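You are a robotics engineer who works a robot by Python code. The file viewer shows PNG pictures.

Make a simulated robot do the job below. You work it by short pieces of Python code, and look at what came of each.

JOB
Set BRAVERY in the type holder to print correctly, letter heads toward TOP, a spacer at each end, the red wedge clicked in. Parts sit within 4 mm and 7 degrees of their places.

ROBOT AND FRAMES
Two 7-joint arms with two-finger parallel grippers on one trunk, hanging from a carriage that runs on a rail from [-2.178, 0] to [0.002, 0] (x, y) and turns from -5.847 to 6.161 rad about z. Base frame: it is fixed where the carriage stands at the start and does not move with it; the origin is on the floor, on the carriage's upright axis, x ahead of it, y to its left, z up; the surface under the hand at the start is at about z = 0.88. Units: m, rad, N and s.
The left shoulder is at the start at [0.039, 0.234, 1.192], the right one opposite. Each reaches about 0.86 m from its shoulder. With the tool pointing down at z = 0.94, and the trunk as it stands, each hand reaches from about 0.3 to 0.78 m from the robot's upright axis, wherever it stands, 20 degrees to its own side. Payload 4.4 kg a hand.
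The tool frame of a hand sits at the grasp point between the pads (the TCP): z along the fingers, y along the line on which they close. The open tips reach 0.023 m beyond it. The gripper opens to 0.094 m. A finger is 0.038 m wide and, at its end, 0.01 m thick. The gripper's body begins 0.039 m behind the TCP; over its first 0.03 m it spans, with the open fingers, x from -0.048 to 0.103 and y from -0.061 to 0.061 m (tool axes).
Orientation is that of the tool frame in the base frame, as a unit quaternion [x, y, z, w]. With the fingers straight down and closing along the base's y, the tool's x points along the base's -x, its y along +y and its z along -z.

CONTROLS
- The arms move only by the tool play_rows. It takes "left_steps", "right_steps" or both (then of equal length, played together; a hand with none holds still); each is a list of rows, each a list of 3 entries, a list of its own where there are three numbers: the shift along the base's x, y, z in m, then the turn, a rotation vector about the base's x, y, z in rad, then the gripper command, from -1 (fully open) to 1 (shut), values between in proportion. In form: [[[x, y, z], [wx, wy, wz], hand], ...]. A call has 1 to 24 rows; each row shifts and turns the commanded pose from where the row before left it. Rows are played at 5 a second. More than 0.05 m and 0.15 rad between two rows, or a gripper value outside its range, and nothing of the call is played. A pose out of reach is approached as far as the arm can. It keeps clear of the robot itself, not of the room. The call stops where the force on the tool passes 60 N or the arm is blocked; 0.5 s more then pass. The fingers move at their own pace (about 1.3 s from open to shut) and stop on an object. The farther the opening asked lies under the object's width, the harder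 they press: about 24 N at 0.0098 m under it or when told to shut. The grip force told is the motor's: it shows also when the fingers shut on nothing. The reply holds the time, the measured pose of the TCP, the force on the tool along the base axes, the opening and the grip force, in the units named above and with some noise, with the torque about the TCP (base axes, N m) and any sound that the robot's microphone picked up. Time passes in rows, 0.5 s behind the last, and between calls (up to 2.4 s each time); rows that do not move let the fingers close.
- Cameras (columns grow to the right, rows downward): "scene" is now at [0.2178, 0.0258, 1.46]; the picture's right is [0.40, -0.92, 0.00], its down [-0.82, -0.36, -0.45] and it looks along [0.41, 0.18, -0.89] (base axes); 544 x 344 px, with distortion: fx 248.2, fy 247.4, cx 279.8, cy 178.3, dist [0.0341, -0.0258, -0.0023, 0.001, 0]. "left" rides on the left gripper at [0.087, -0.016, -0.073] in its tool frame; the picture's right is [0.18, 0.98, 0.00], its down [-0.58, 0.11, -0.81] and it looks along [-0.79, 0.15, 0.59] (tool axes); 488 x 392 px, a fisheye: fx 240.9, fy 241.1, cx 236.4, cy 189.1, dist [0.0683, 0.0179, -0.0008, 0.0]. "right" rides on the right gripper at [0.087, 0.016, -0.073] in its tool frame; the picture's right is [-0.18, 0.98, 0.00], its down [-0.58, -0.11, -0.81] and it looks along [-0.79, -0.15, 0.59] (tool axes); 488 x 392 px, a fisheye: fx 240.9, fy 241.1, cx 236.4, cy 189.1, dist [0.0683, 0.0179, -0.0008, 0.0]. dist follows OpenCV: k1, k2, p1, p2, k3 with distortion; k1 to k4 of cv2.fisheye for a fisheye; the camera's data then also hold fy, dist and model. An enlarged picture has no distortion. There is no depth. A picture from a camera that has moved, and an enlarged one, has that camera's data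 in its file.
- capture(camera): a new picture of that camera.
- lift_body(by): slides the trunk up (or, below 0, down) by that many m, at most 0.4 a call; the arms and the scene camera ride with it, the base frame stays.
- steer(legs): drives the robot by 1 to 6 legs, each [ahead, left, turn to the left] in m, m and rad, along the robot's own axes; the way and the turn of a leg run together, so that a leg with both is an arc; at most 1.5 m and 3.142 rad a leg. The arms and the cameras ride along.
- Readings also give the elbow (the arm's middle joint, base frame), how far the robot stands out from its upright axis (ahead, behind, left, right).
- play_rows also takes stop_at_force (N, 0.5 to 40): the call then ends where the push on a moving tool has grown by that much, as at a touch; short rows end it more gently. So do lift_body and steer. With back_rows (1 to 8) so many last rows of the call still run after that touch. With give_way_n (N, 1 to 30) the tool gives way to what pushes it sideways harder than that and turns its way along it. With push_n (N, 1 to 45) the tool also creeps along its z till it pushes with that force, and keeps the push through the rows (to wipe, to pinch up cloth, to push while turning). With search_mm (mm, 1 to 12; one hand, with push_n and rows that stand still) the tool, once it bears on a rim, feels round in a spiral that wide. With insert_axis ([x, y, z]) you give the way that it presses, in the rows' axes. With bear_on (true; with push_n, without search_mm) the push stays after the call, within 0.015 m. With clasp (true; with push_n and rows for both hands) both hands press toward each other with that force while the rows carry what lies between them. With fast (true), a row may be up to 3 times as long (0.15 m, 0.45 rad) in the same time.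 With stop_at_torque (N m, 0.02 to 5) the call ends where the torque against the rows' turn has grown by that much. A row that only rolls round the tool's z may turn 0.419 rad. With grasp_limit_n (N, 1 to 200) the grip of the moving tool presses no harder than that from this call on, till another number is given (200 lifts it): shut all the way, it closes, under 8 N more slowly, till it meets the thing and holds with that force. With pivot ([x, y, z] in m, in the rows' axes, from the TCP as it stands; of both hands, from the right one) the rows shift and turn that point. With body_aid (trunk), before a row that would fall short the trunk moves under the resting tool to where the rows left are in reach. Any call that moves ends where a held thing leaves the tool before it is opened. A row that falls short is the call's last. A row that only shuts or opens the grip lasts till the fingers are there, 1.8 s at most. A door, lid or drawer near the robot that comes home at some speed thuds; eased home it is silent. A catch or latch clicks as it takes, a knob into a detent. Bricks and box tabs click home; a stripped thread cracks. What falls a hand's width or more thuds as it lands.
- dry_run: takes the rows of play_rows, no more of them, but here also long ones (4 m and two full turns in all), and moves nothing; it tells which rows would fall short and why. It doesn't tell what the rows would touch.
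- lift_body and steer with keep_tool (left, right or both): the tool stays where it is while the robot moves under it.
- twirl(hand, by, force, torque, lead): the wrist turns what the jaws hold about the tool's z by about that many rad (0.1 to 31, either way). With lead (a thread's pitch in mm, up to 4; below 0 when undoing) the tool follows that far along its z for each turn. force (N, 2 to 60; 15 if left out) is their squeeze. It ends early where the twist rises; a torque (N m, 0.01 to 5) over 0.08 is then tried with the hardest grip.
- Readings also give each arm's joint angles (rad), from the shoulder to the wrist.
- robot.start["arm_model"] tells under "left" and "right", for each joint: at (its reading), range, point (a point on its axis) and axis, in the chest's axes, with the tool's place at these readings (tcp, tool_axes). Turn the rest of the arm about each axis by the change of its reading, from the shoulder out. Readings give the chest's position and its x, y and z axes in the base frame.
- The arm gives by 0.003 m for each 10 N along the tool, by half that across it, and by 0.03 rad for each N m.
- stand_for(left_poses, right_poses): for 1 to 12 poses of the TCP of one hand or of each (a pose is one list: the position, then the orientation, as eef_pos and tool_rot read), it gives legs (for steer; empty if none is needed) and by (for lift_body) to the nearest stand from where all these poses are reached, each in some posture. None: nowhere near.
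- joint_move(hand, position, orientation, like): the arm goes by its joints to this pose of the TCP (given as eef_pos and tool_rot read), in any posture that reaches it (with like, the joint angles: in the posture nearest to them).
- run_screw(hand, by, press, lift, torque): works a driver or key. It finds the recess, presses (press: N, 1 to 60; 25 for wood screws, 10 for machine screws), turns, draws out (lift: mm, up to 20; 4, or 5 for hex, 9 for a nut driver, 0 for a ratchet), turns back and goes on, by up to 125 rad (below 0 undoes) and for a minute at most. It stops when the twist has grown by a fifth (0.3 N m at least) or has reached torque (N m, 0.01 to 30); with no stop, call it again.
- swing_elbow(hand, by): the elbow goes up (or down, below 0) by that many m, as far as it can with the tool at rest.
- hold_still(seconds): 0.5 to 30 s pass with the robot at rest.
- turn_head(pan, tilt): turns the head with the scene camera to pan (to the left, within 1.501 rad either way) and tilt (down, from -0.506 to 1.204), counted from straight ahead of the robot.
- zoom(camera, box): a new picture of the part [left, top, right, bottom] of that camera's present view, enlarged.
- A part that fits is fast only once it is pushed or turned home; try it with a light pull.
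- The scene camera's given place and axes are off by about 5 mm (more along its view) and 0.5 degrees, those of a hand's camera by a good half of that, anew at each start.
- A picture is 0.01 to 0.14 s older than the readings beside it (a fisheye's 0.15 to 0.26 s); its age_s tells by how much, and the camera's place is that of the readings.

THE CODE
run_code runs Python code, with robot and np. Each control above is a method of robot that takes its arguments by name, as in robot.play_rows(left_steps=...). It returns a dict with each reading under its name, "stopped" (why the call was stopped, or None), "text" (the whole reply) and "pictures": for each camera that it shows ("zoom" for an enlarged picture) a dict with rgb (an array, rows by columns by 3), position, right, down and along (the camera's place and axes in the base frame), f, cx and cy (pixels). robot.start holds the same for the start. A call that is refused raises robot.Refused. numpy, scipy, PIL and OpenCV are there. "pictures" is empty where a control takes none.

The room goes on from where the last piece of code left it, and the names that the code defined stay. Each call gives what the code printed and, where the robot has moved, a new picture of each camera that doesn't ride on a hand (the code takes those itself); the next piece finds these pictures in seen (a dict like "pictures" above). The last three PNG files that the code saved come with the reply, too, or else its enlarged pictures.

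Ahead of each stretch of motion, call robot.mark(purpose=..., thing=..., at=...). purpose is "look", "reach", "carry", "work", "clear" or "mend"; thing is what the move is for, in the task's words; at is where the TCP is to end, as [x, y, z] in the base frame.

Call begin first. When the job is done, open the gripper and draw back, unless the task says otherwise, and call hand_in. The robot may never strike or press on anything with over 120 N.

Request:
begin()

```text
The code runs in /workdir/runs/start0.
clock: 0.0
left_eef_pos: [0.3303, 0.4463, 1.1915]
left_tool_rot: [0.0, 1.0, -0.001, 0.001]
left_contact_force: [0.0, 0.2, 0.3]
left_moment: [0.02, -0.02, -0.02]
left_opening: 0.094
left_grip_force: 0.0
left_joint angles: [0.087, 1.688, 0.349, 2.136, 1.915, -1.868, 0.634]
left_elbow: [0.063, 0.6022, 1.2509]
right_eef_pos: [0.5106, 0.0881, 1.1323]
right_tool_rot: [0.001, 1.0, 0.0, 0.001]
right_contact_force: [0.9, 0.2, 0.2]
right_moment: [0.0, -0.05, 0.03]
right_opening: 0.0938
right_grip_force: 0.2
right_joint angles: [1.452, -0.033, -1.1, 1.382, 1.346, -2.009, 1.335]
right_elbow: [0.4094, -0.1931, 1.1607]
trunk travel left (down, up): [-0.329, 0.441]
robot x, y, heading: [-0.0035, -0.0013, -0.002]
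stands out: [0.559, 0.094, 0.679, 0.3]
chest position: [-0.0023, -0.0006, 1.1918]
chest axes: [[1.0, 0.0, 0.0], [0.0, 1.0, 0.0], [0.0, 0.0, 1.0]]
head pan, tilt: [0.41, 1.101]
at 0 s; pictures: scene
```

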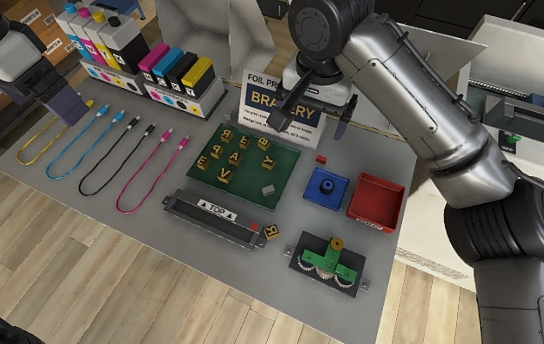

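```python
print(robot.start.keys())
print(robot.start['text'])
from PIL import Image
def sv(p,name):
    Image.fromarray(p['rgb']).save(name)
z1=robot.zoom(camera='scene',box=[150,110,330,260])
z2=robot.zoom(camera='scene',box=[225,60,345,160])
z3=robot.zoom(camera='scene',box=[180,115,300,215])
for z in (z1,z2,z3):
    p=z['pictures']['zoom']; print({k:(v if k!='rgb' else v.shape) for k,v in p.items()})
print(robot.start['arm_model'])
```

```text
dict_keys(['stopped', 'text', 'clock', 'left_eef_pos', 'left_tool_rot', 'left_contact_force', 'left_moment', 'left_opening', 'left_grip_force', 'left_joint angles', 'left_elbow', 'right_eef_pos', 'right_tool_rot', 'right_contact_force', 'right_moment', 'right_opening', 'right_grip_force', 'right_joint angles', 'right_elbow', 'trunk travel left (down, up)', 'robot x, y, heading', 'stands out', 'chest position', 'chest axes', 'head pan, tilt', 'pictures', 'arm_model'])
clock: 0.0
left_eef_pos: [0.3303, 0.4463, 1.1915]
left_tool_rot: [0.0, 1.0, -0.001, 0.001]
left_contact_force: [0.0, 0.2, 0.3]
left_moment: [0.02, -0.02, -0.02]
left_opening: 0.094
left_grip_force: 0.0
left_joint angles: [0.087, 1.688, 0.349, 2.136, 1.915, -1.868, 0.634]
left_elbow: [0.063, 0.6022, 1.2509]
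right_eef_pos: [0.5106, 0.0881, 1.1323]
right_tool_rot: [0.001, 1.0, 0.0, 0.001]
right_contact_force: [0.9, 0.2, 0.2]
right_moment: [0.0, -0.05, 0.03]
right_opening: 0.0938
right_grip_force: 0.2
right_joint angles: [1.452, -0.033, -1.1, 1.382, 1.346, -2.009, 1.335]
right_elbow: [0.4094, -0.1931, 1.1607]
trunk travel left (down, up): [-0.329, 0.441]
robot x, y, heading: [-0.0035, -0.0013, -0.002]
stands out: [0.559, 0.094, 0.679, 0.3]
chest position: [-0.0023, -0.0006, 1.1918]
chest axes: [[1.0, 0.0, 0.0], [0.0, 1.0, 0.0], [0.0, 0.0, 1.0]]
head pan, tilt: [0.41, 1.101]
{'position': array([0.2178, 0.0258, 1.46  ]), 'right': array([ 0.3994, -0.9168,  0.    ]), 'down': array([-0.8175, -0.3562, -0.4525]), 'along': array([ 0.4149,  0.1807, -0.8917]), 'f': 571.6, 'cx': 362.8, 'cy': 156.9, 'age_s': 0.041, 'rgb': (346, 544, 3)}
{'position': array([0.2178, 0.0258, 1.46  ]), 'right': array([ 0.3994, -0.9168,  0.    ]), 'down': array([-0.8175, -0.3562, -0.4525]), 'along': array([ 0.4149,  0.1807, -0.8917]), 'f': 864.6, 'cx': 254.1, 'cy': 409.3, 'age_s': 0.041, 'rgb': (346, 544, 3)}
{'position': array([0.2178, 0.0258, 1.46  ]), 'right': array([ 0.3994, -0.9168,  0.    ]), 'down': array([-0.8175, -0.3562, -0.4525]), 'along': array([ 0.4149,  0.1807, -0.8917]), 'f': 857.1, 'cx': 408.8, 'cy': 218.2, 'age_s': 0.041, 'rgb': (346, 544, 3)}
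{'left': {'at': [0.08639, 1.68721, 0.34959, 2.13558, 1.91515, -1.8682, 0.63286], 'range': [[-1.15192, 2.96706], [-0.40143, 2.56563], [-2.56563, 2.56563], [0.03491, 2.51327], [-2.86234, 2.86234], [-2.00713, 2.00713], [-3.00197, 3.00197]], 'point': [[0.04, 0.1614, 0.0], [0.04, 0.2343, 0.0], [0.0389, 0.3459, 0.013], [0.0646, 0.6051, 0.0565], [0.1598, 0.5718, 0.0971], [0.3305, 0.4467, 0.1619], [0.3305, 0.4467, 0.1069]], 'axis': [[0.0, -1.0, 0.0], [0.9963, 0.0, 0.0863], [0.01, -0.9932, -0.1157], [0.4218, 0.1091, -0.9001], [-0.7712, 0.5652, -0.2929], [-0.5911, -0.8066, 0.0003], [0.0002, 0.0002, 1.0]], 'slides': [False, False, False, False, False, False, False], 'tcp': [0.3305, 0.4467, -0.0001], 'tool_axes': [[-1.0, -0.0003, 0.0002], [-0.0003, 1.0, -0.0002], [-0.0002, -0.0002, -1.0]]}, 'right': {'at': [1.45211, -0.03351, -1.09991, 1.38143, 1.34547, -2.00852, 1.33553], 'range': [[-1.15192, 2.96706], [-0.40143, 2.56563], [-2.56563, 2.56563], [0.03491, 2.51327], [-2.86234, 2.86234], [-2.00713, 2.00713], [-3.00197, 3.00197]], 'point': [[0.04, -0.1614, 0.0], [0.04, -0.2344, 0.0], [0.1515, -0.2306, -0.0133], [0.4124, -0.1939, -0.0301], [0.4647, -0.1064, 0.0077], [0.5112, 0.0886, 0.1015], [0.5112, 0.0886, 0.0465]], 'axis': [[0.0, -1.0, 0.0], [-0.1184, 0.0, -0.993], [0.9924, 0.0336, -0.1184], [0.1207, -0.4534, 0.8831], [0.2103, 0.8811, 0.4237], [0.9726, -0.2325, 0.0007], [0.0006, -0.0005, -1.0]], 'slides': [False, False, False, False, False, False, False], 'tcp': [0.5113, 0.0886, -0.0605], 'tool_axes': [[-1.0, -0.0005, -0.0006], [-0.0005, 1.0, -0.0005], [0.0006, -0.0005, -1.0]]}}
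at 0 s; pictures: 002_zoom.png, 003_zoom.png, 004_zoom.png
```

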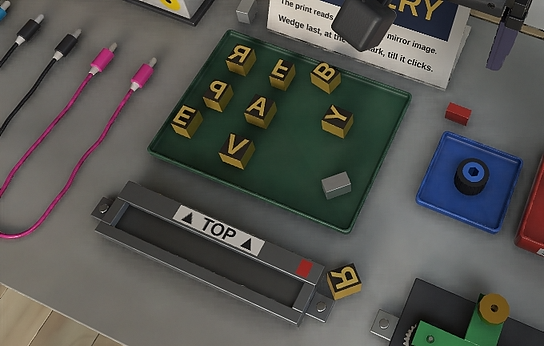

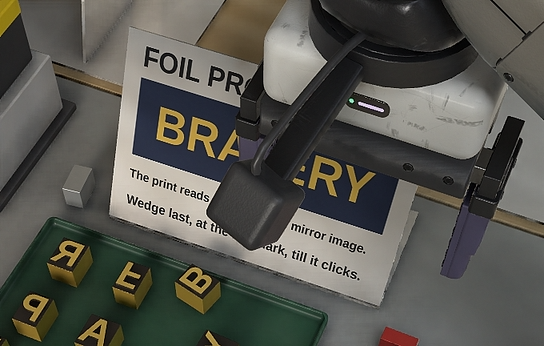

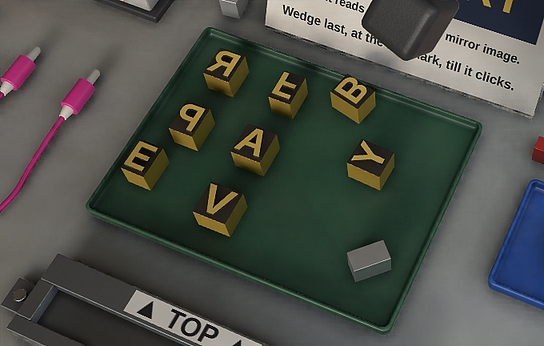

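```python
import cv2
def up(p,name,s=2):
    im=p['rgb'] if isinstance(p,dict) else p
    Image.fromarray(cv2.resize(im,None,fx=s,fy=s,interpolation=cv2.INTER_CUBIC)).save(name)
r0=robot.capture(camera='right')['pictures']['right']
l0=robot.capture(camera='left')['pictures']['left']
print({k:(v if k!='rgb' else v.shape) for k,v in r0.items()})
up(r0,'r0.png');up(l0,'l0.png')
zh=robot.zoom(camera='scene',box=[155,175,285,260])['pictures']['zoom']
up(zh,'zh.png')
```

```text
{'position': array([0.4233, 0.1052, 1.2036]), 'right': array([ 0.1839,  0.983 , -0.0021]), 'down': array([ 0.5818, -0.107 ,  0.8063]), 'along': array([ 0.7923, -0.1495, -0.5916]), 'f': 240.9, 'cx': 236.4, 'cy': 189.1, 'fy': 241.1, 'dist': array([ 0.0683,  0.0179, -0.0008,  0.    ]), 'model': 'fisheye', 'age_s': 0.22, 'rgb': (392, 488, 3)}
at 0 s; pictures: r0.png, l0.png, zh.png
```

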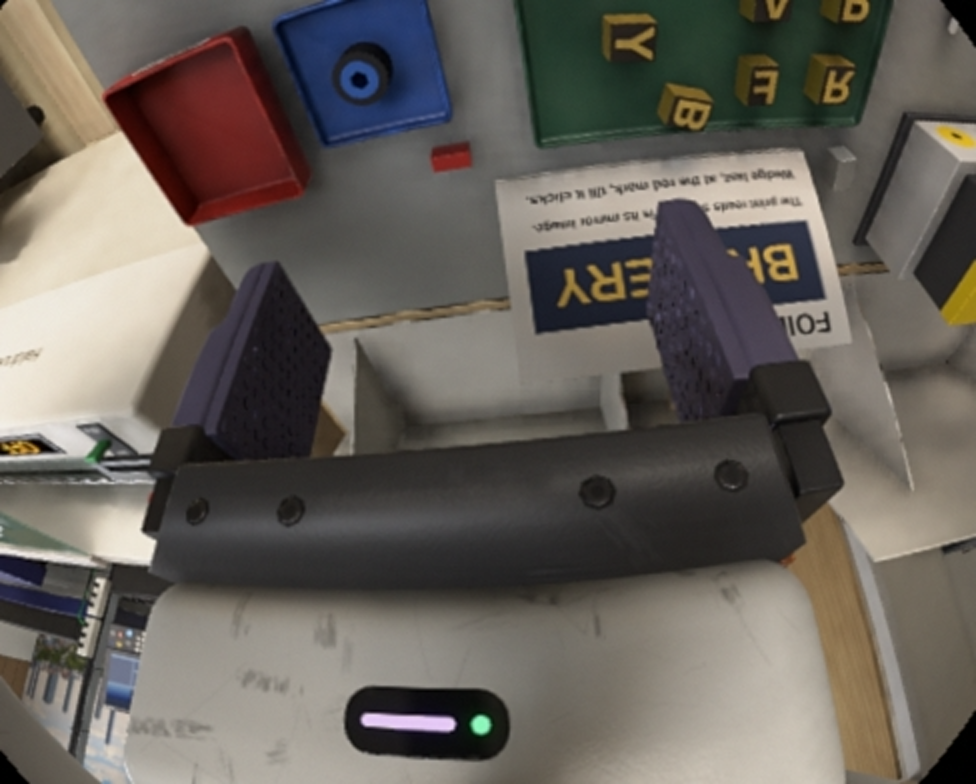

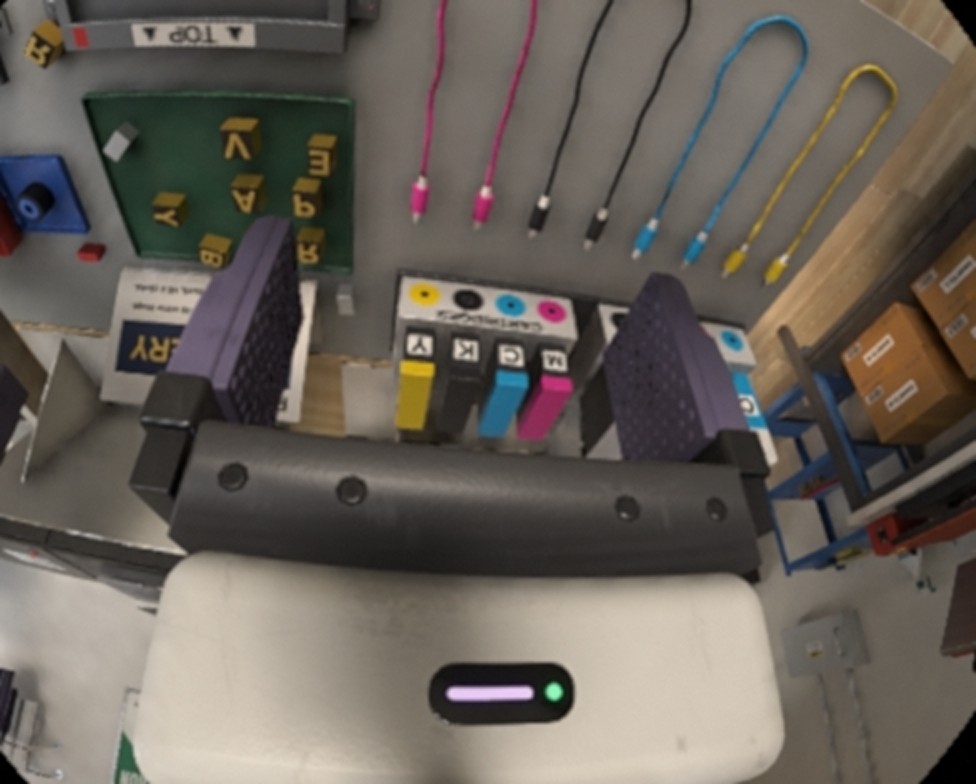

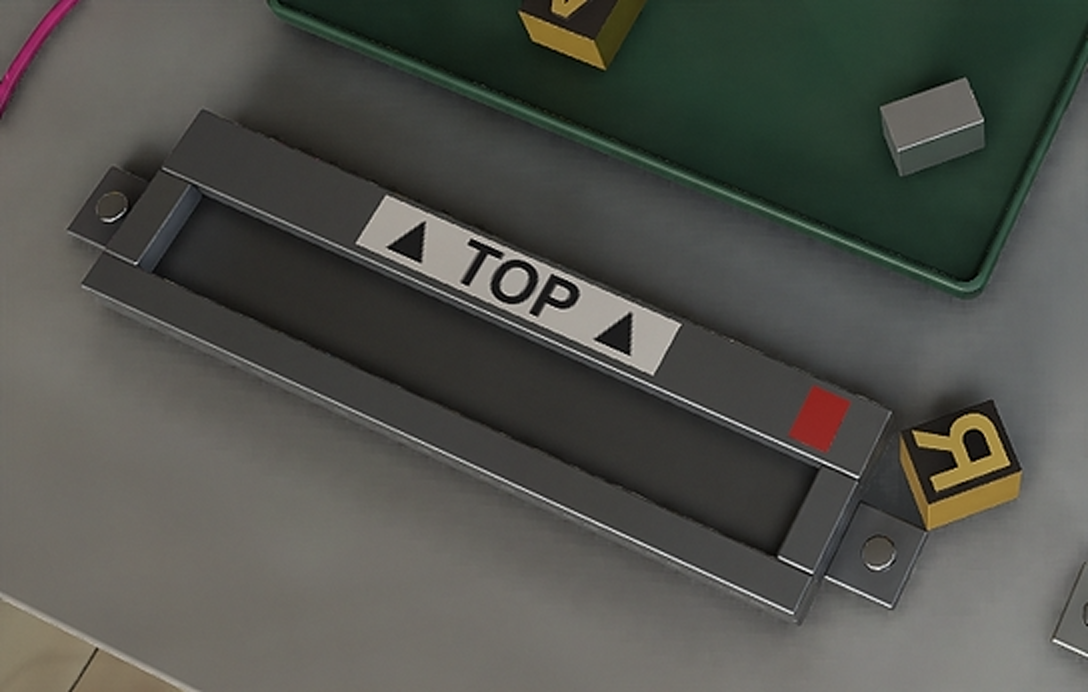

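```python
from scipy.spatial.transform import Rotation as Rot
def Rm(p): return np.stack([p['right'],p['down'],p['along']],0)
def proj(p,X):
    X=np.asarray(X,float); sh=X.shape[:-1]
    c=(X.reshape(-1,3)-p['position'])@Rm(p).T
    fx=p['f'];fy=p.get('fy',fx)
    if p.get('model')=='fisheye':
        r=np.hypot(c[:,0],c[:,1]); th=np.arctan2(r,c[:,2]); k=p['dist']
        td=th*(1+k[0]*th**2+k[1]*th**4+k[2]*th**6+k[3]*th**8)
        x=td*c[:,0]/np.maximum(r,1e-12); y=td*c[:,1]/np.maximum(r,1e-12)
    else:
        x=c[:,0]/c[:,2];y=c[:,1]/c[:,2]
        if 'dist' in p:
            k1,k2,p1,p2,k3=p['dist']; r2=x*x+y*y; d=1+k1*r2+k2*r2**2+k3*r2**3
            x,y=x*d+2*p1*x*y+p2*(r2+2*x*x), y*d+p1*(r2+2*y*y)+2*p2*x*y
    return np.stack([fx*x+p['cx'],fy*y+p['cy']],-1).reshape(*sh,2)
def ray(p,uv):
    uv=np.asarray(uv,float).reshape(-1,1,2)
    K=np.array([[p['f'],0,p['cx']],[0,p.get('fy',p['f']),p['cy']],[0,0,1]])
    if p.get('model')=='fisheye': n=cv2.fisheye.undistortPoints(uv,K,np.array(p['dist']))
    else: n=cv2.undistortPoints(uv,K,np.array(p.get('dist',np.zeros(5))))
    n=n.reshape(-1,2); d=np.c_[n,np.ones(len(n))]@Rm(p)
    return d/np.linalg.norm(d,axis=1,keepdims=True)
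def hit(p,uv,z):
    d=ray(p,uv); t=(z-p['position'][2])/d[:,2]
    return p['position']+d*t[:,None]
def tri(obs):
    A=np.zeros((3,3));b=np.zeros(3)
    for p,uv in obs:
        d=ray(p,uv)[0];M=np.eye(3)-np.outer(d,d);A+=M;b+=M@p['position']
    X=np.linalg.solve(A,b)
    return X,[float(np.linalg.norm(np.cross(X-p['position'],ray(p,uv)[0]))) for p,uv in obs]
def ortho(p,x0,x1,y0,y1,z,res=0.00025,grid=0.01):
    # up = +x, left = +y
    xs=np.arange(x1,x0,-res);ys=np.arange(y1,y0,-res)
    X=np.stack(np.broadcast_arrays(xs[:,None],ys[None,:],z),-1)
    uv=proj(p,X).astype(np.float32)
    im=cv2.remap(p['rgb'],uv[...,0],uv[...,1],cv2.INTER_CUBIC)
    if grid:
        for x in np.arange(np.ceil(x0/grid)*grid,x1,grid):
            r=int(round((x1-x)/res)); cv2.line(im,(0,r),(8,r),(255,255,255),1); cv2.putText(im,'%d'%round(x*1000),(10,r+4),0,0.35,(255,255,0),1)
            for y in np.arange(np.ceil(y0/grid)*grid,y1,grid):
                c=int(round((y1-y)/res)); cv2.circle(im,(c,r),1,(0,255,255),-1)
        for y in np.arange(np.ceil(y0/grid)*grid,y1,grid):
            c=int(round((y1-y)/res)); cv2.line(im,(c,0),(c,8),(255,255,255),1); cv2.putText(im,'%d'%round(y*1000),(c-10,20),0,0.35,(255,255,0),1)
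    return im
def zoomat(cam,X,half,ref=None):
    if ref is None: ref=robot.capture(camera=cam)['pictures'][cam]
    u,v=proj(ref,np.array(X,float)); H,W=ref['rgb'].shape[:2]
    hw=half;hh=half*H/W
    u=np.clip(u,hw,W-hw);v=np.clip(v,hh,H-hh)
    return robot.zoom(camera=cam,box=[float(u-hw),float(v-hh),float(u+hw),float(v+hh)])['pictures']['zoom']
s0=robot.start['pictures']['scene']
print(hit(s0,[[226,134],[244,141],[263,143],[217,151],[234,159],[202,162],[224,177],[268,162],[268,190],[272,232],[321,160],[227,115],[175,200],[255,235]],0.9))
za=robot.zoom(camera='scene',box=[190,120,280,177])['pictures']['zoom']
zb=robot.zoom(camera='scene',box=[190,145,280,202])['pictures']['zoom']
zc=robot.zoom(camera='scene',box=[255,130,345,187])['pictures']['zoom']
up(za,'a.png');up(zb,'b.png');up(zc,'c.png')
```

```text
[[0.54535    0.33132091 0.9       ]
 [0.54437431 0.27485192 0.9       ]
 [0.5592041  0.22443522 0.9       ]
 [0.48644148 0.3259793  0.9       ]
 [0.48253399 0.27256252 0.9       ]
 [0.44096098 0.34452966 0.9       ]
 [0.42520366 0.27037954 0.9       ]
 [0.51000787 0.18675364 0.9       ]
 [0.43688631 0.15302469 0.9       ]
 [0.34502276 0.10060052 0.9       ]
 [0.57100933 0.06174158 0.9       ]
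 [0.60603022 0.36164072 0.9       ]
 [0.32309545 0.34752443 0.9       ]
 [0.32338114 0.13306932 0.9       ]]
at 0 s; pictures: a.png, b.png, c.png
```

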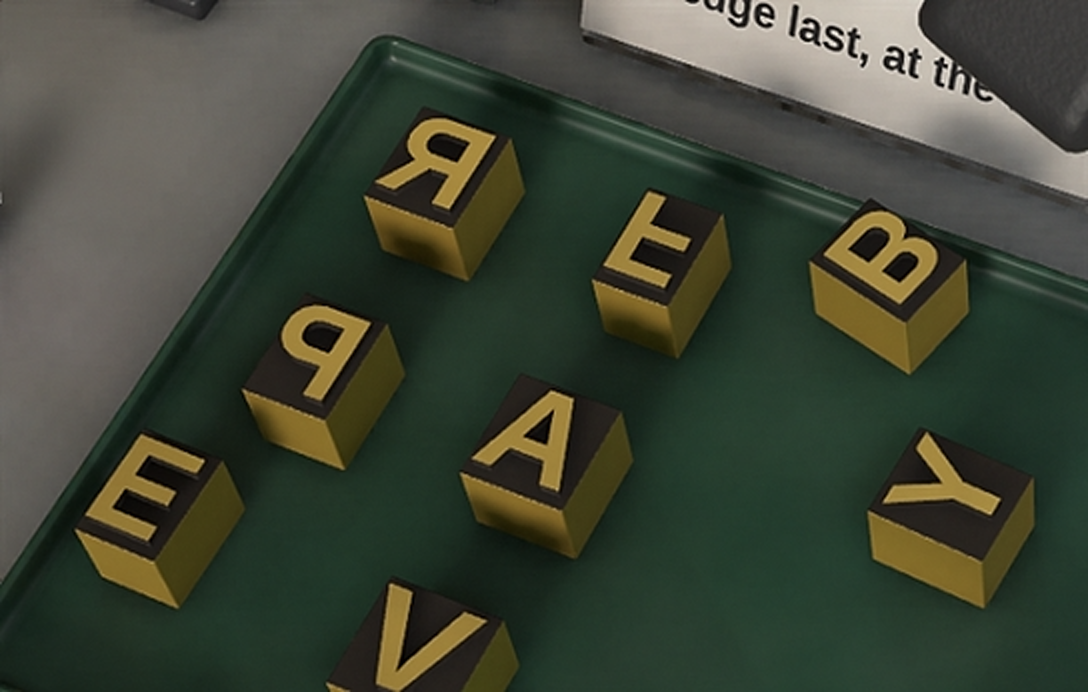

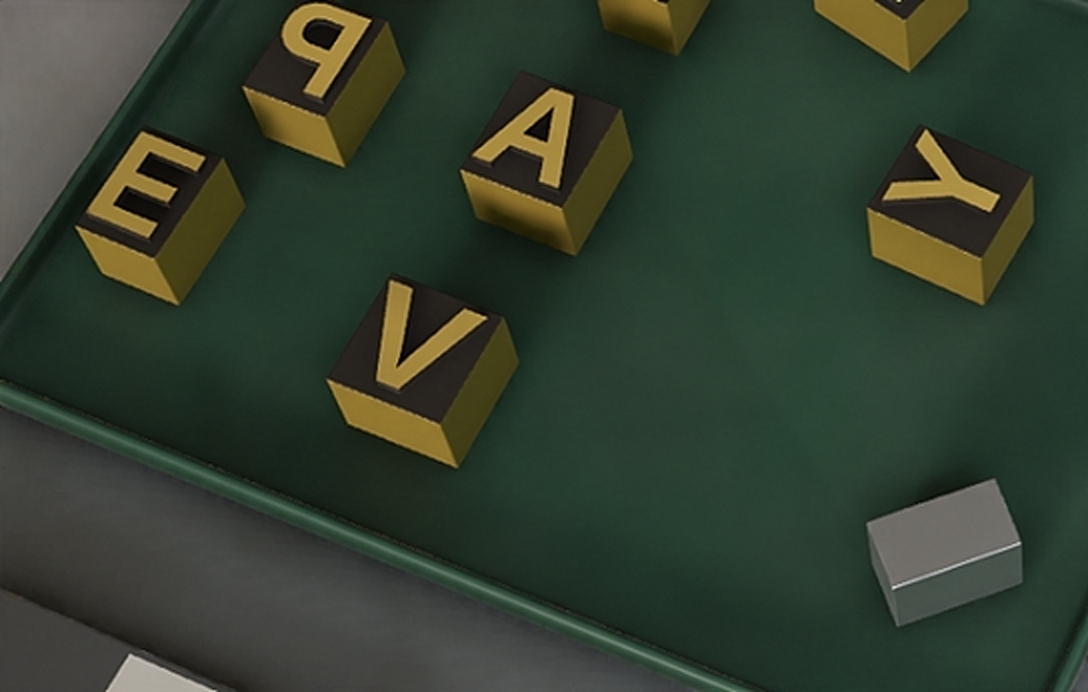

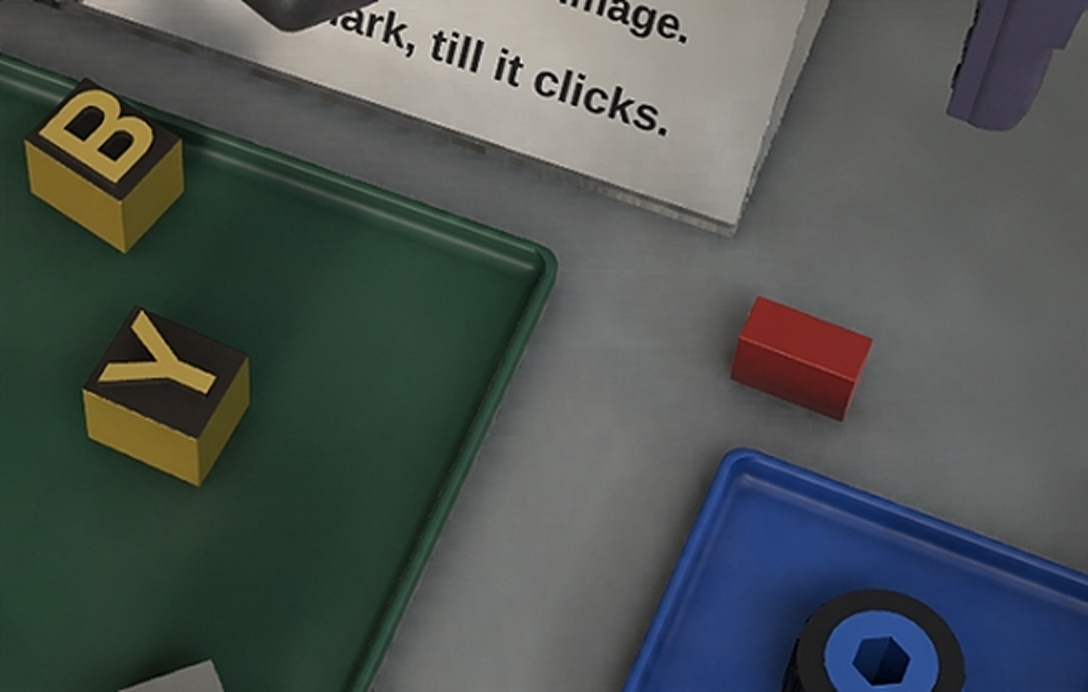

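```python
zs=robot.zoom(camera='right',box=[240,60,430,200])['pictures']['zoom']
up(zs['rgb'][::-1,::-1].copy(),'a.png')
zr1=robot.zoom(camera='right',box=[290,0,390,80])['pictures']['zoom']
zr2=robot.zoom(camera='right',box=[185,45,267,110])['pictures']['zoom']
up(zr1,'b.png');up(zr2,'c.png')
for p in (zs,zr1,zr2): print({k:(v if k!='rgb' else v.shape) for k,v in p.items()})
```

```text
{'position': array([0.4233, 0.1052, 1.2036]), 'right': array([ 0.1839,  0.983 , -0.0021]), 'down': array([ 0.5818, -0.107 ,  0.8063]), 'along': array([ 0.7923, -0.1495, -0.5916]), 'f': 467.6, 'cx': -7.2, 'cy': 395.9, 'age_s': 0.22, 'rgb': (488, 488, 3)}
{'position': array([0.4233, 0.1052, 1.2036]), 'right': array([ 0.1839,  0.983 , -0.0021]), 'down': array([ 0.5818, -0.107 ,  0.8063]), 'along': array([ 0.7923, -0.1495, -0.5916]), 'f': 777.9, 'cx': -185.7, 'cy': 846.8, 'age_s': 0.22, 'rgb': (488, 488, 3)}
{'position': array([0.4233, 0.1052, 1.2036]), 'right': array([ 0.1839,  0.983 , -0.0021]), 'down': array([ 0.5818, -0.107 ,  0.8063]), 'along': array([ 0.7923, -0.1495, -0.5916]), 'f': 1286.6, 'cx': 306.7, 'cy': 891.0, 'age_s': 0.22, 'rgb': (488, 488, 3)}
at 0 s; pictures: a.png, b.png, c.png
```

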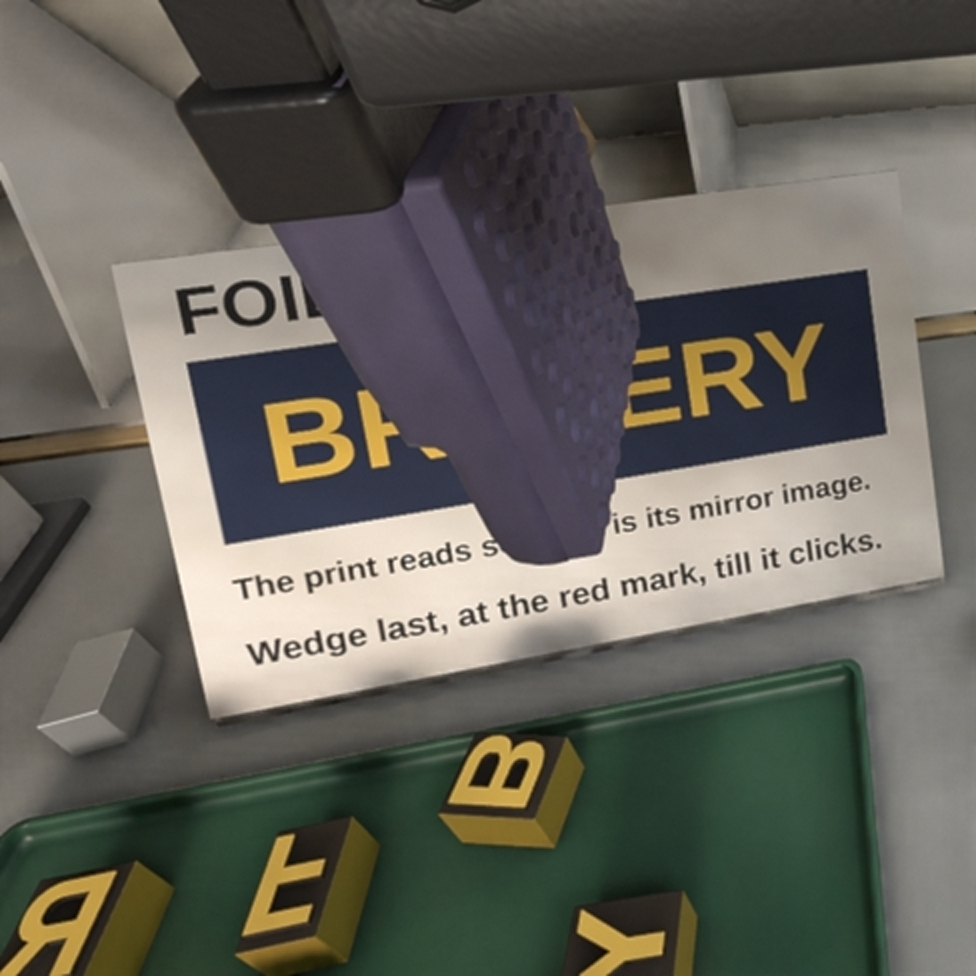

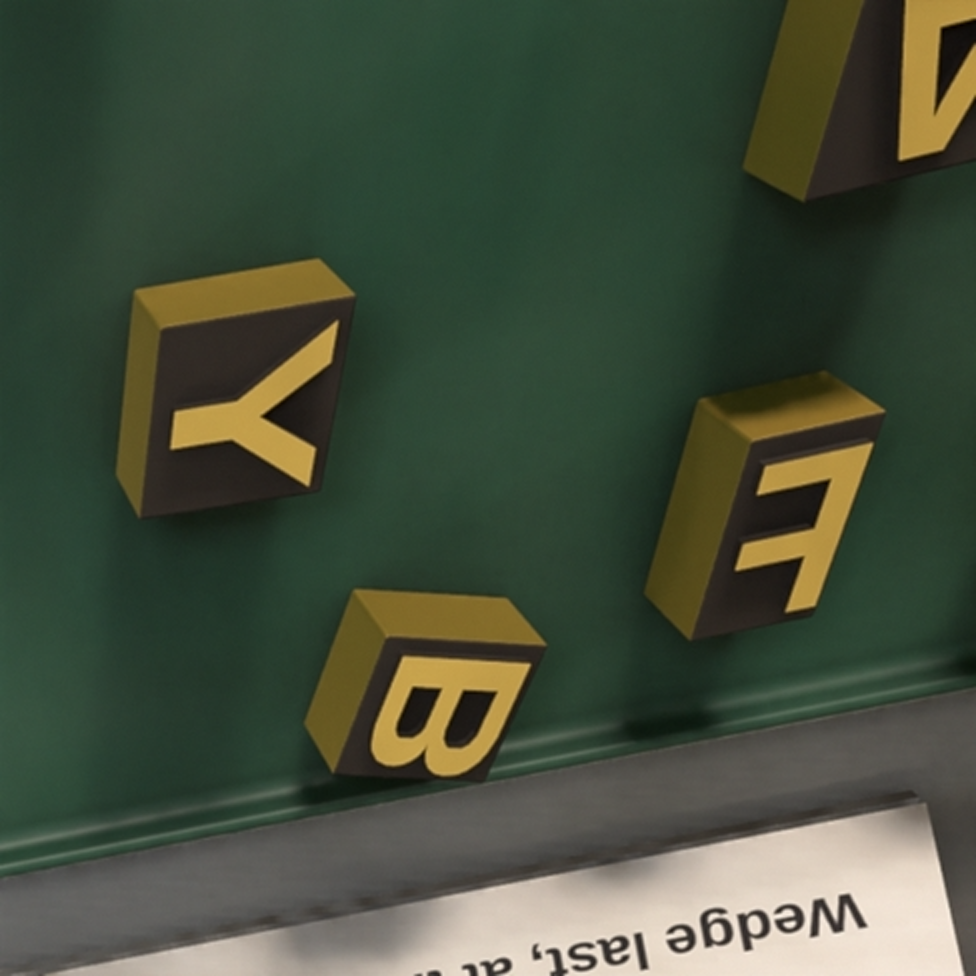

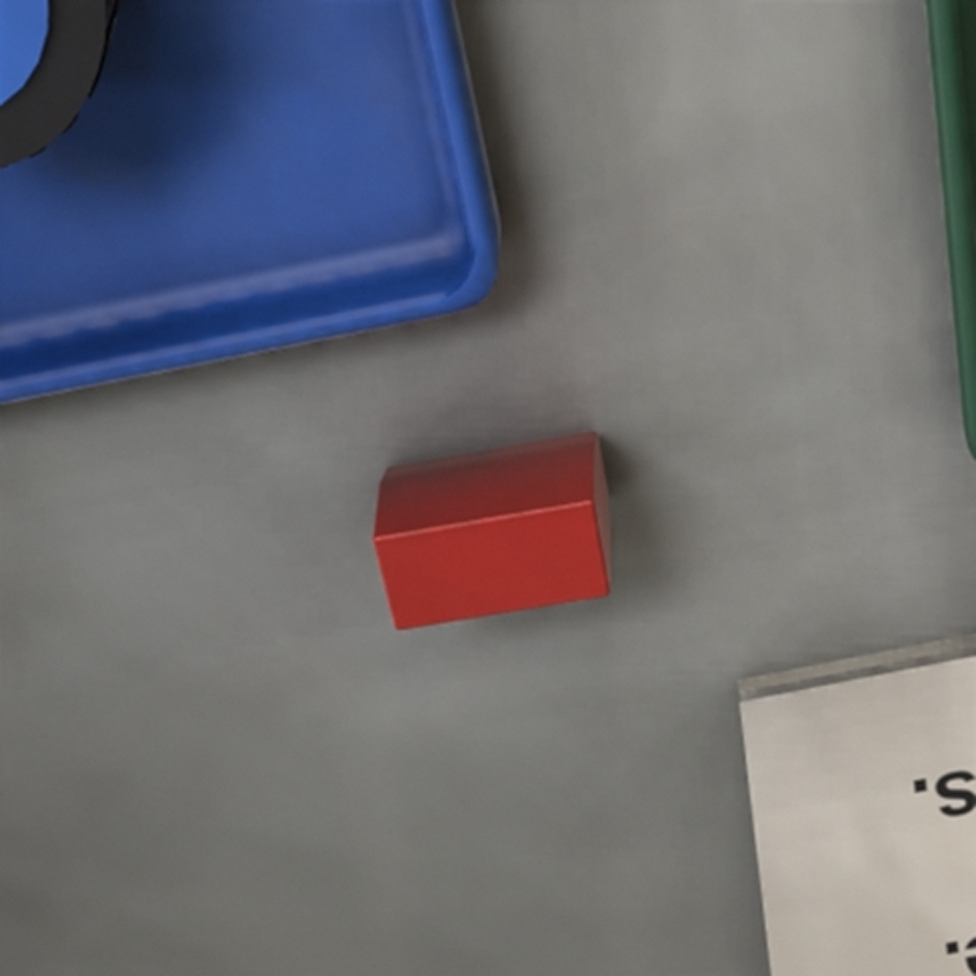

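```python
zl1=robot.zoom(camera='left',box=[5,0,105,90])['pictures']['zoom']
zl2=robot.zoom(camera='left',box=[100,0,200,90])['pictures']['zoom']
zl3=robot.zoom(camera='left',box=[95,70,195,165])['pictures']['zoom']
up(zl1,'a.png');up(zl2,'b.png');up(zl3,'c.png')
for p in (zl1,zl2,zl3): print({k:(v if k!='rgb' else v.shape) for k,v in p.items()})
```

```text
{'position': array([0.2428, 0.4299, 1.2648]), 'right': array([-1.842e-01,  9.828e-01, -6.000e-04]), 'down': array([0.5815, 0.1095, 0.8062]), 'along': array([ 0.7924,  0.1482, -0.5917]), 'f': 507.0, 'cx': 802.8, 'cy': 690.2, 'age_s': 0.174, 'rgb': (488, 488, 3)}
{'position': array([0.2428, 0.4299, 1.2648]), 'right': array([-1.842e-01,  9.828e-01, -6.000e-04]), 'down': array([0.5815, 0.1095, 0.8062]), 'along': array([ 0.7924,  0.1482, -0.5917]), 'f': 811.0, 'cx': 611.3, 'cy': 838.8, 'age_s': 0.174, 'rgb': (488, 488, 3)}
{'position': array([0.2428, 0.4299, 1.2648]), 'right': array([-1.842e-01,  9.828e-01, -6.000e-04]), 'down': array([0.5815, 0.1095, 0.8062]), 'along': array([ 0.7924,  0.1482, -0.5917]), 'f': 939.2, 'cx': 651.1, 'cy': 565.2, 'age_s': 0.174, 'rgb': (488, 488, 3)}
at 0 s; pictures: a.png, b.png, c.png
```

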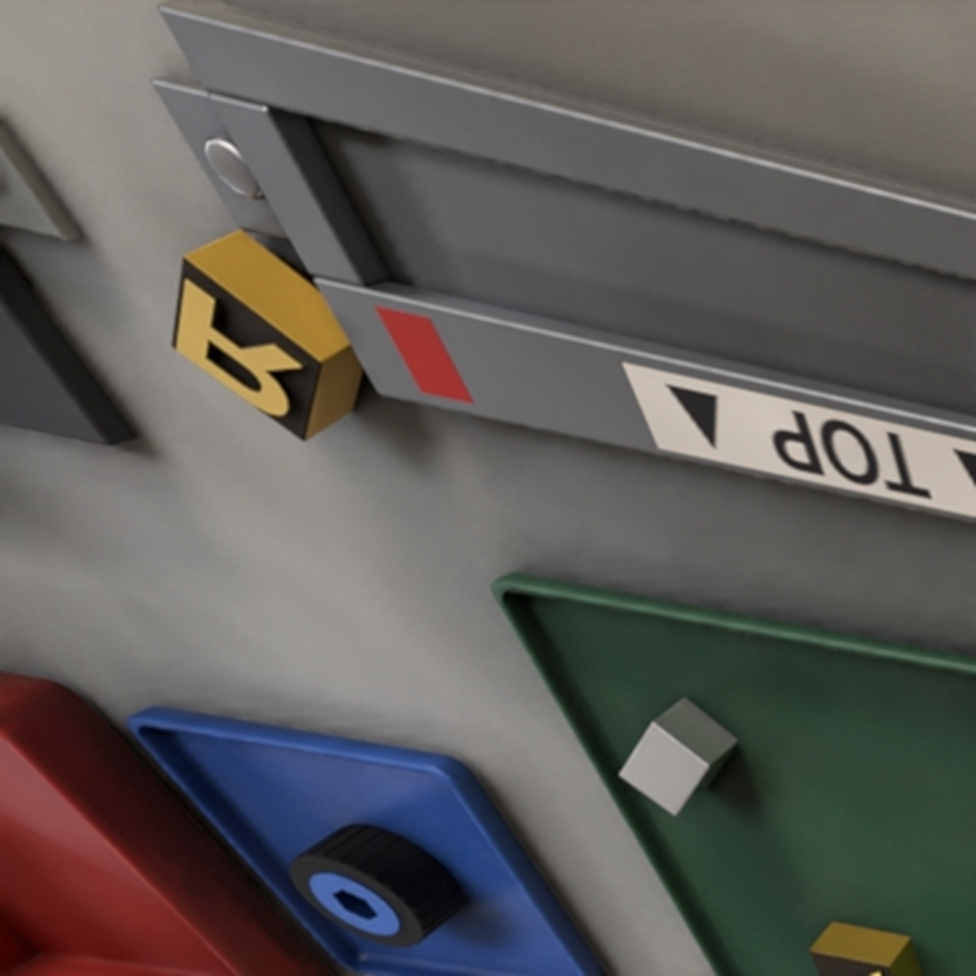

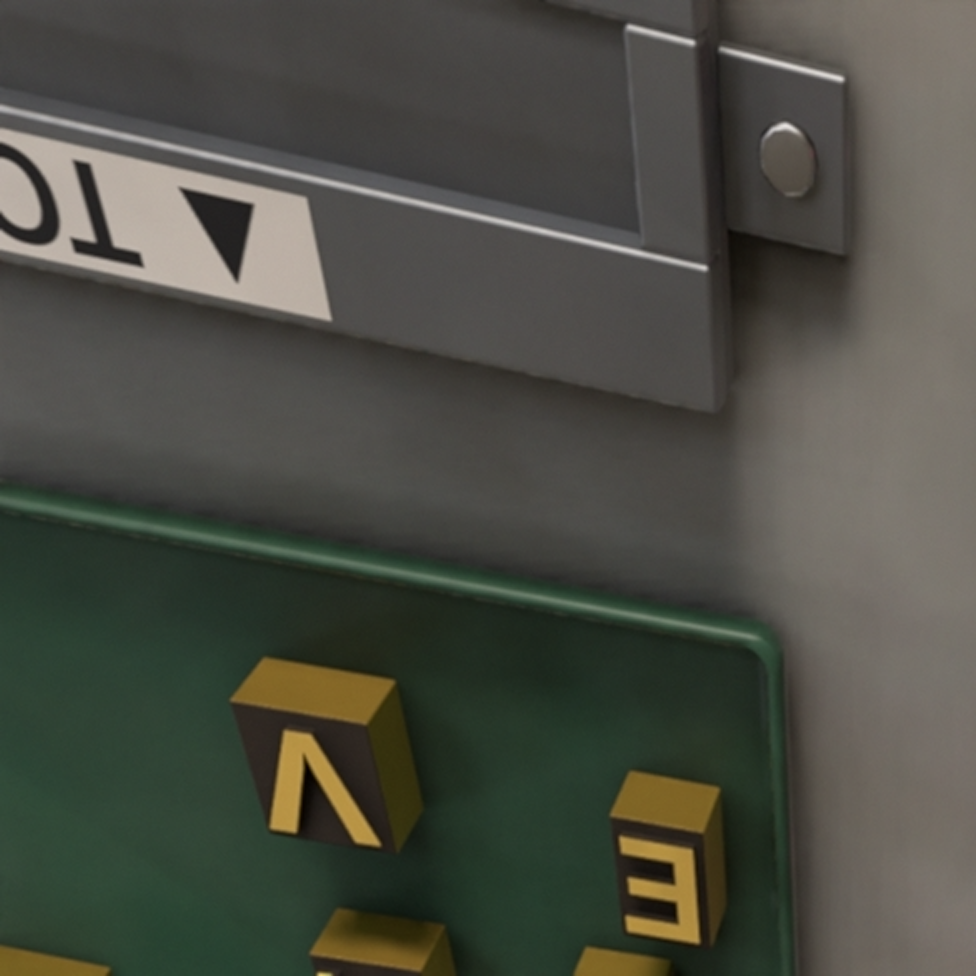

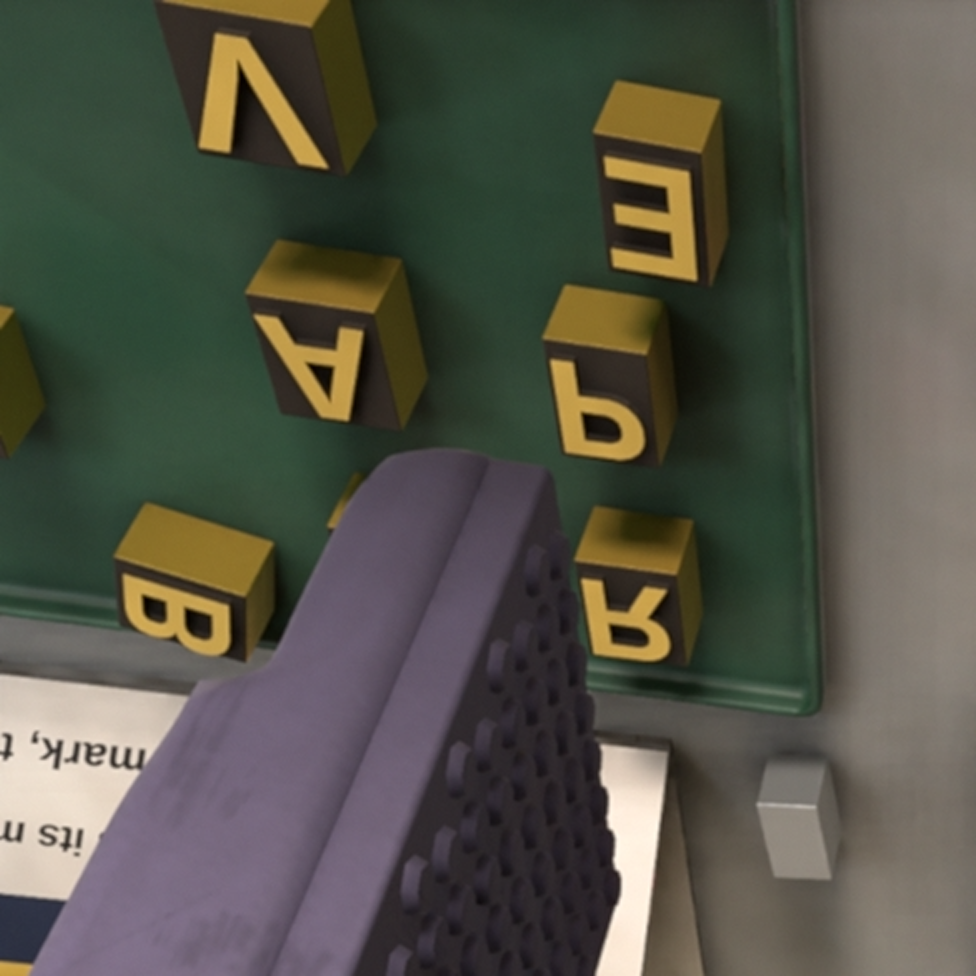

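```python
def h(u,v): return [(u+.5)/2-.5,(v+.5)/2-.5]
np.set_printoptions(precision=4,suppress=True,linewidth=150)
T={
'V nl':[(zb,h(327,379)),(zl2,h(368,725))],
'V nr':[(zb,h(442,423)),(zl2,h(231,701))],
'V nr b':[(zb,h(458,467)),(zl2,h(265,658))],
'V fl':[(zb,h(391,273)),(zl2,h(397,851))],
'E nl':[(zb,h(76,226)),(zl3,h(703,152))],
'E nr':[(zb,h(155,257)),(zl3,h(594,134))],
'E nr b':[(zb,h(178,304)),(zl3,h(616,82))],
'Y nl':[(zc,h(83,389)),(zr1,h(355,295))],
'Y nr':[(zc,h(197,438)),(zr1,h(161,328))],
'Y fr':[(zc,h(249,356)),(zr1,h(140,517))],
'Y nr b':[(zc,h(200,486)),(zr1,h(135,291))],
'B nr':[(zc,h(123,199)),(zr1,h(386,636)),(zl3,h(114,556))],
'B nr lr':[(zr1,h(386,636)),(zl3,h(114,556))],
'B nr b':[(zc,h(126,252)),(zr1,h(355,589)),(zl3,h(147,503))],
'W nl':[(zc,h(739,338)),(zr2,h(591,501))],
'W nr':[(zc,h(853,380)),(zr2,h(375,540))],
'W fr':[(zc,h(872,339)),(zr2,h(396,630))],
'W nl b':[(zc,h(731,379)),(zr2,h(597,433))],
'W nr b':[(zc,h(843,420)),(zr2,h(386,468))],
'lab nl':[(zh,h(356,243)),(zl2,h(306,197))],
'lab nr':[(zh,h(654,376)),(zl1,h(623,363))],
'red nr':[(zh,h(833,452)),(zl1,h(376,307))],
'red nl':[(zh,h(790,436)),(zl1,h(430,317))],
'hold nr':[(zh,h(797,615)),(zl1,h(160,8))],
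'endR nl':[(zh,h(778,557)),(zl1,h(268,107))],
'endL nr':[(zh,h(138,264)),(zl2,h(627,27))],
}
for k,o in T.items():
    X,e=tri(o);print(k,X,np.array(e))
zf=robot.zoom(camera='scene',box=[20,70,110,135])['pictures']['zoom'];up(zf,'a.png')
zh1=robot.zoom(camera='scene',box=[155,180,245,237])['pictures']['zoom'];up(zh1,'b.png')
zh2=robot.zoom(camera='scene',box=[205,200,295,257])['pictures']['zoom'];up(zh2,'c.png')
```

```text
V nl [0.4213 0.2848 0.9088] [0.0041 0.0041]
V nr [0.422  0.2582 0.9081] [0.0041 0.0041]
V nr b [0.4216 0.2583 0.8884] [0.0043 0.0043]
V fl [0.448  0.285  0.9089] [0.0036 0.0036]
E nl [0.4309 0.3515 0.91  ] [0.0037 0.0037]
E nr [0.4311 0.332  0.9102] [0.0037 0.0037]
E nr b [0.4305 0.332  0.8909] [0.0039 0.0039]
Y nl [0.5076 0.2029 0.8909] [0.0014 0.0014]
Y nr [0.5049 0.1736 0.8944] [0.0017 0.0017]
Y fr [0.5303 0.1728 0.8909] [0.0015 0.0015]
Y nr b [0.5052 0.1738 0.8723] [0.0016 0.0016]
B nr [0.5516 0.2124 0.905 ] [0.003  0.0021 0.004 ]
B nr lr [0.5533 0.2118 0.9049] [0.0028 0.0028]
B nr b [0.5513 0.2125 0.8849] [0.0035 0.002  0.0044]
W nl [0.5732 0.0746 0.9018] [0.0024 0.0024]
W nr [0.5723 0.0485 0.9032] [0.0024 0.0024]
W fr [0.5831 0.0482 0.9042] [0.0023 0.0023]
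W nl b [0.5768 0.0746 0.8787] [0.0023 0.0023]
W nr b [0.5746 0.0481 0.8821] [0.0022 0.0022]
lab nl [0.3375 0.2918 0.9035] [0.0046 0.0046]
lab nr [0.338  0.1928 0.9012] [0.0052 0.0052]
red nr [0.339  0.1365 0.8987] [0.005 0.005]
red nl [0.3381 0.1494 0.9   ] [0.0051 0.0051]
hold nr [0.2953 0.1255 0.8988] [0.0057 0.0057]
endR nl [0.3068 0.1372 0.8993] [0.0054 0.0054]
endL nr [0.3066 0.3468 0.9032] [0.0048 0.0048]
at 0 s; pictures: a.png, b.png, c.png
```

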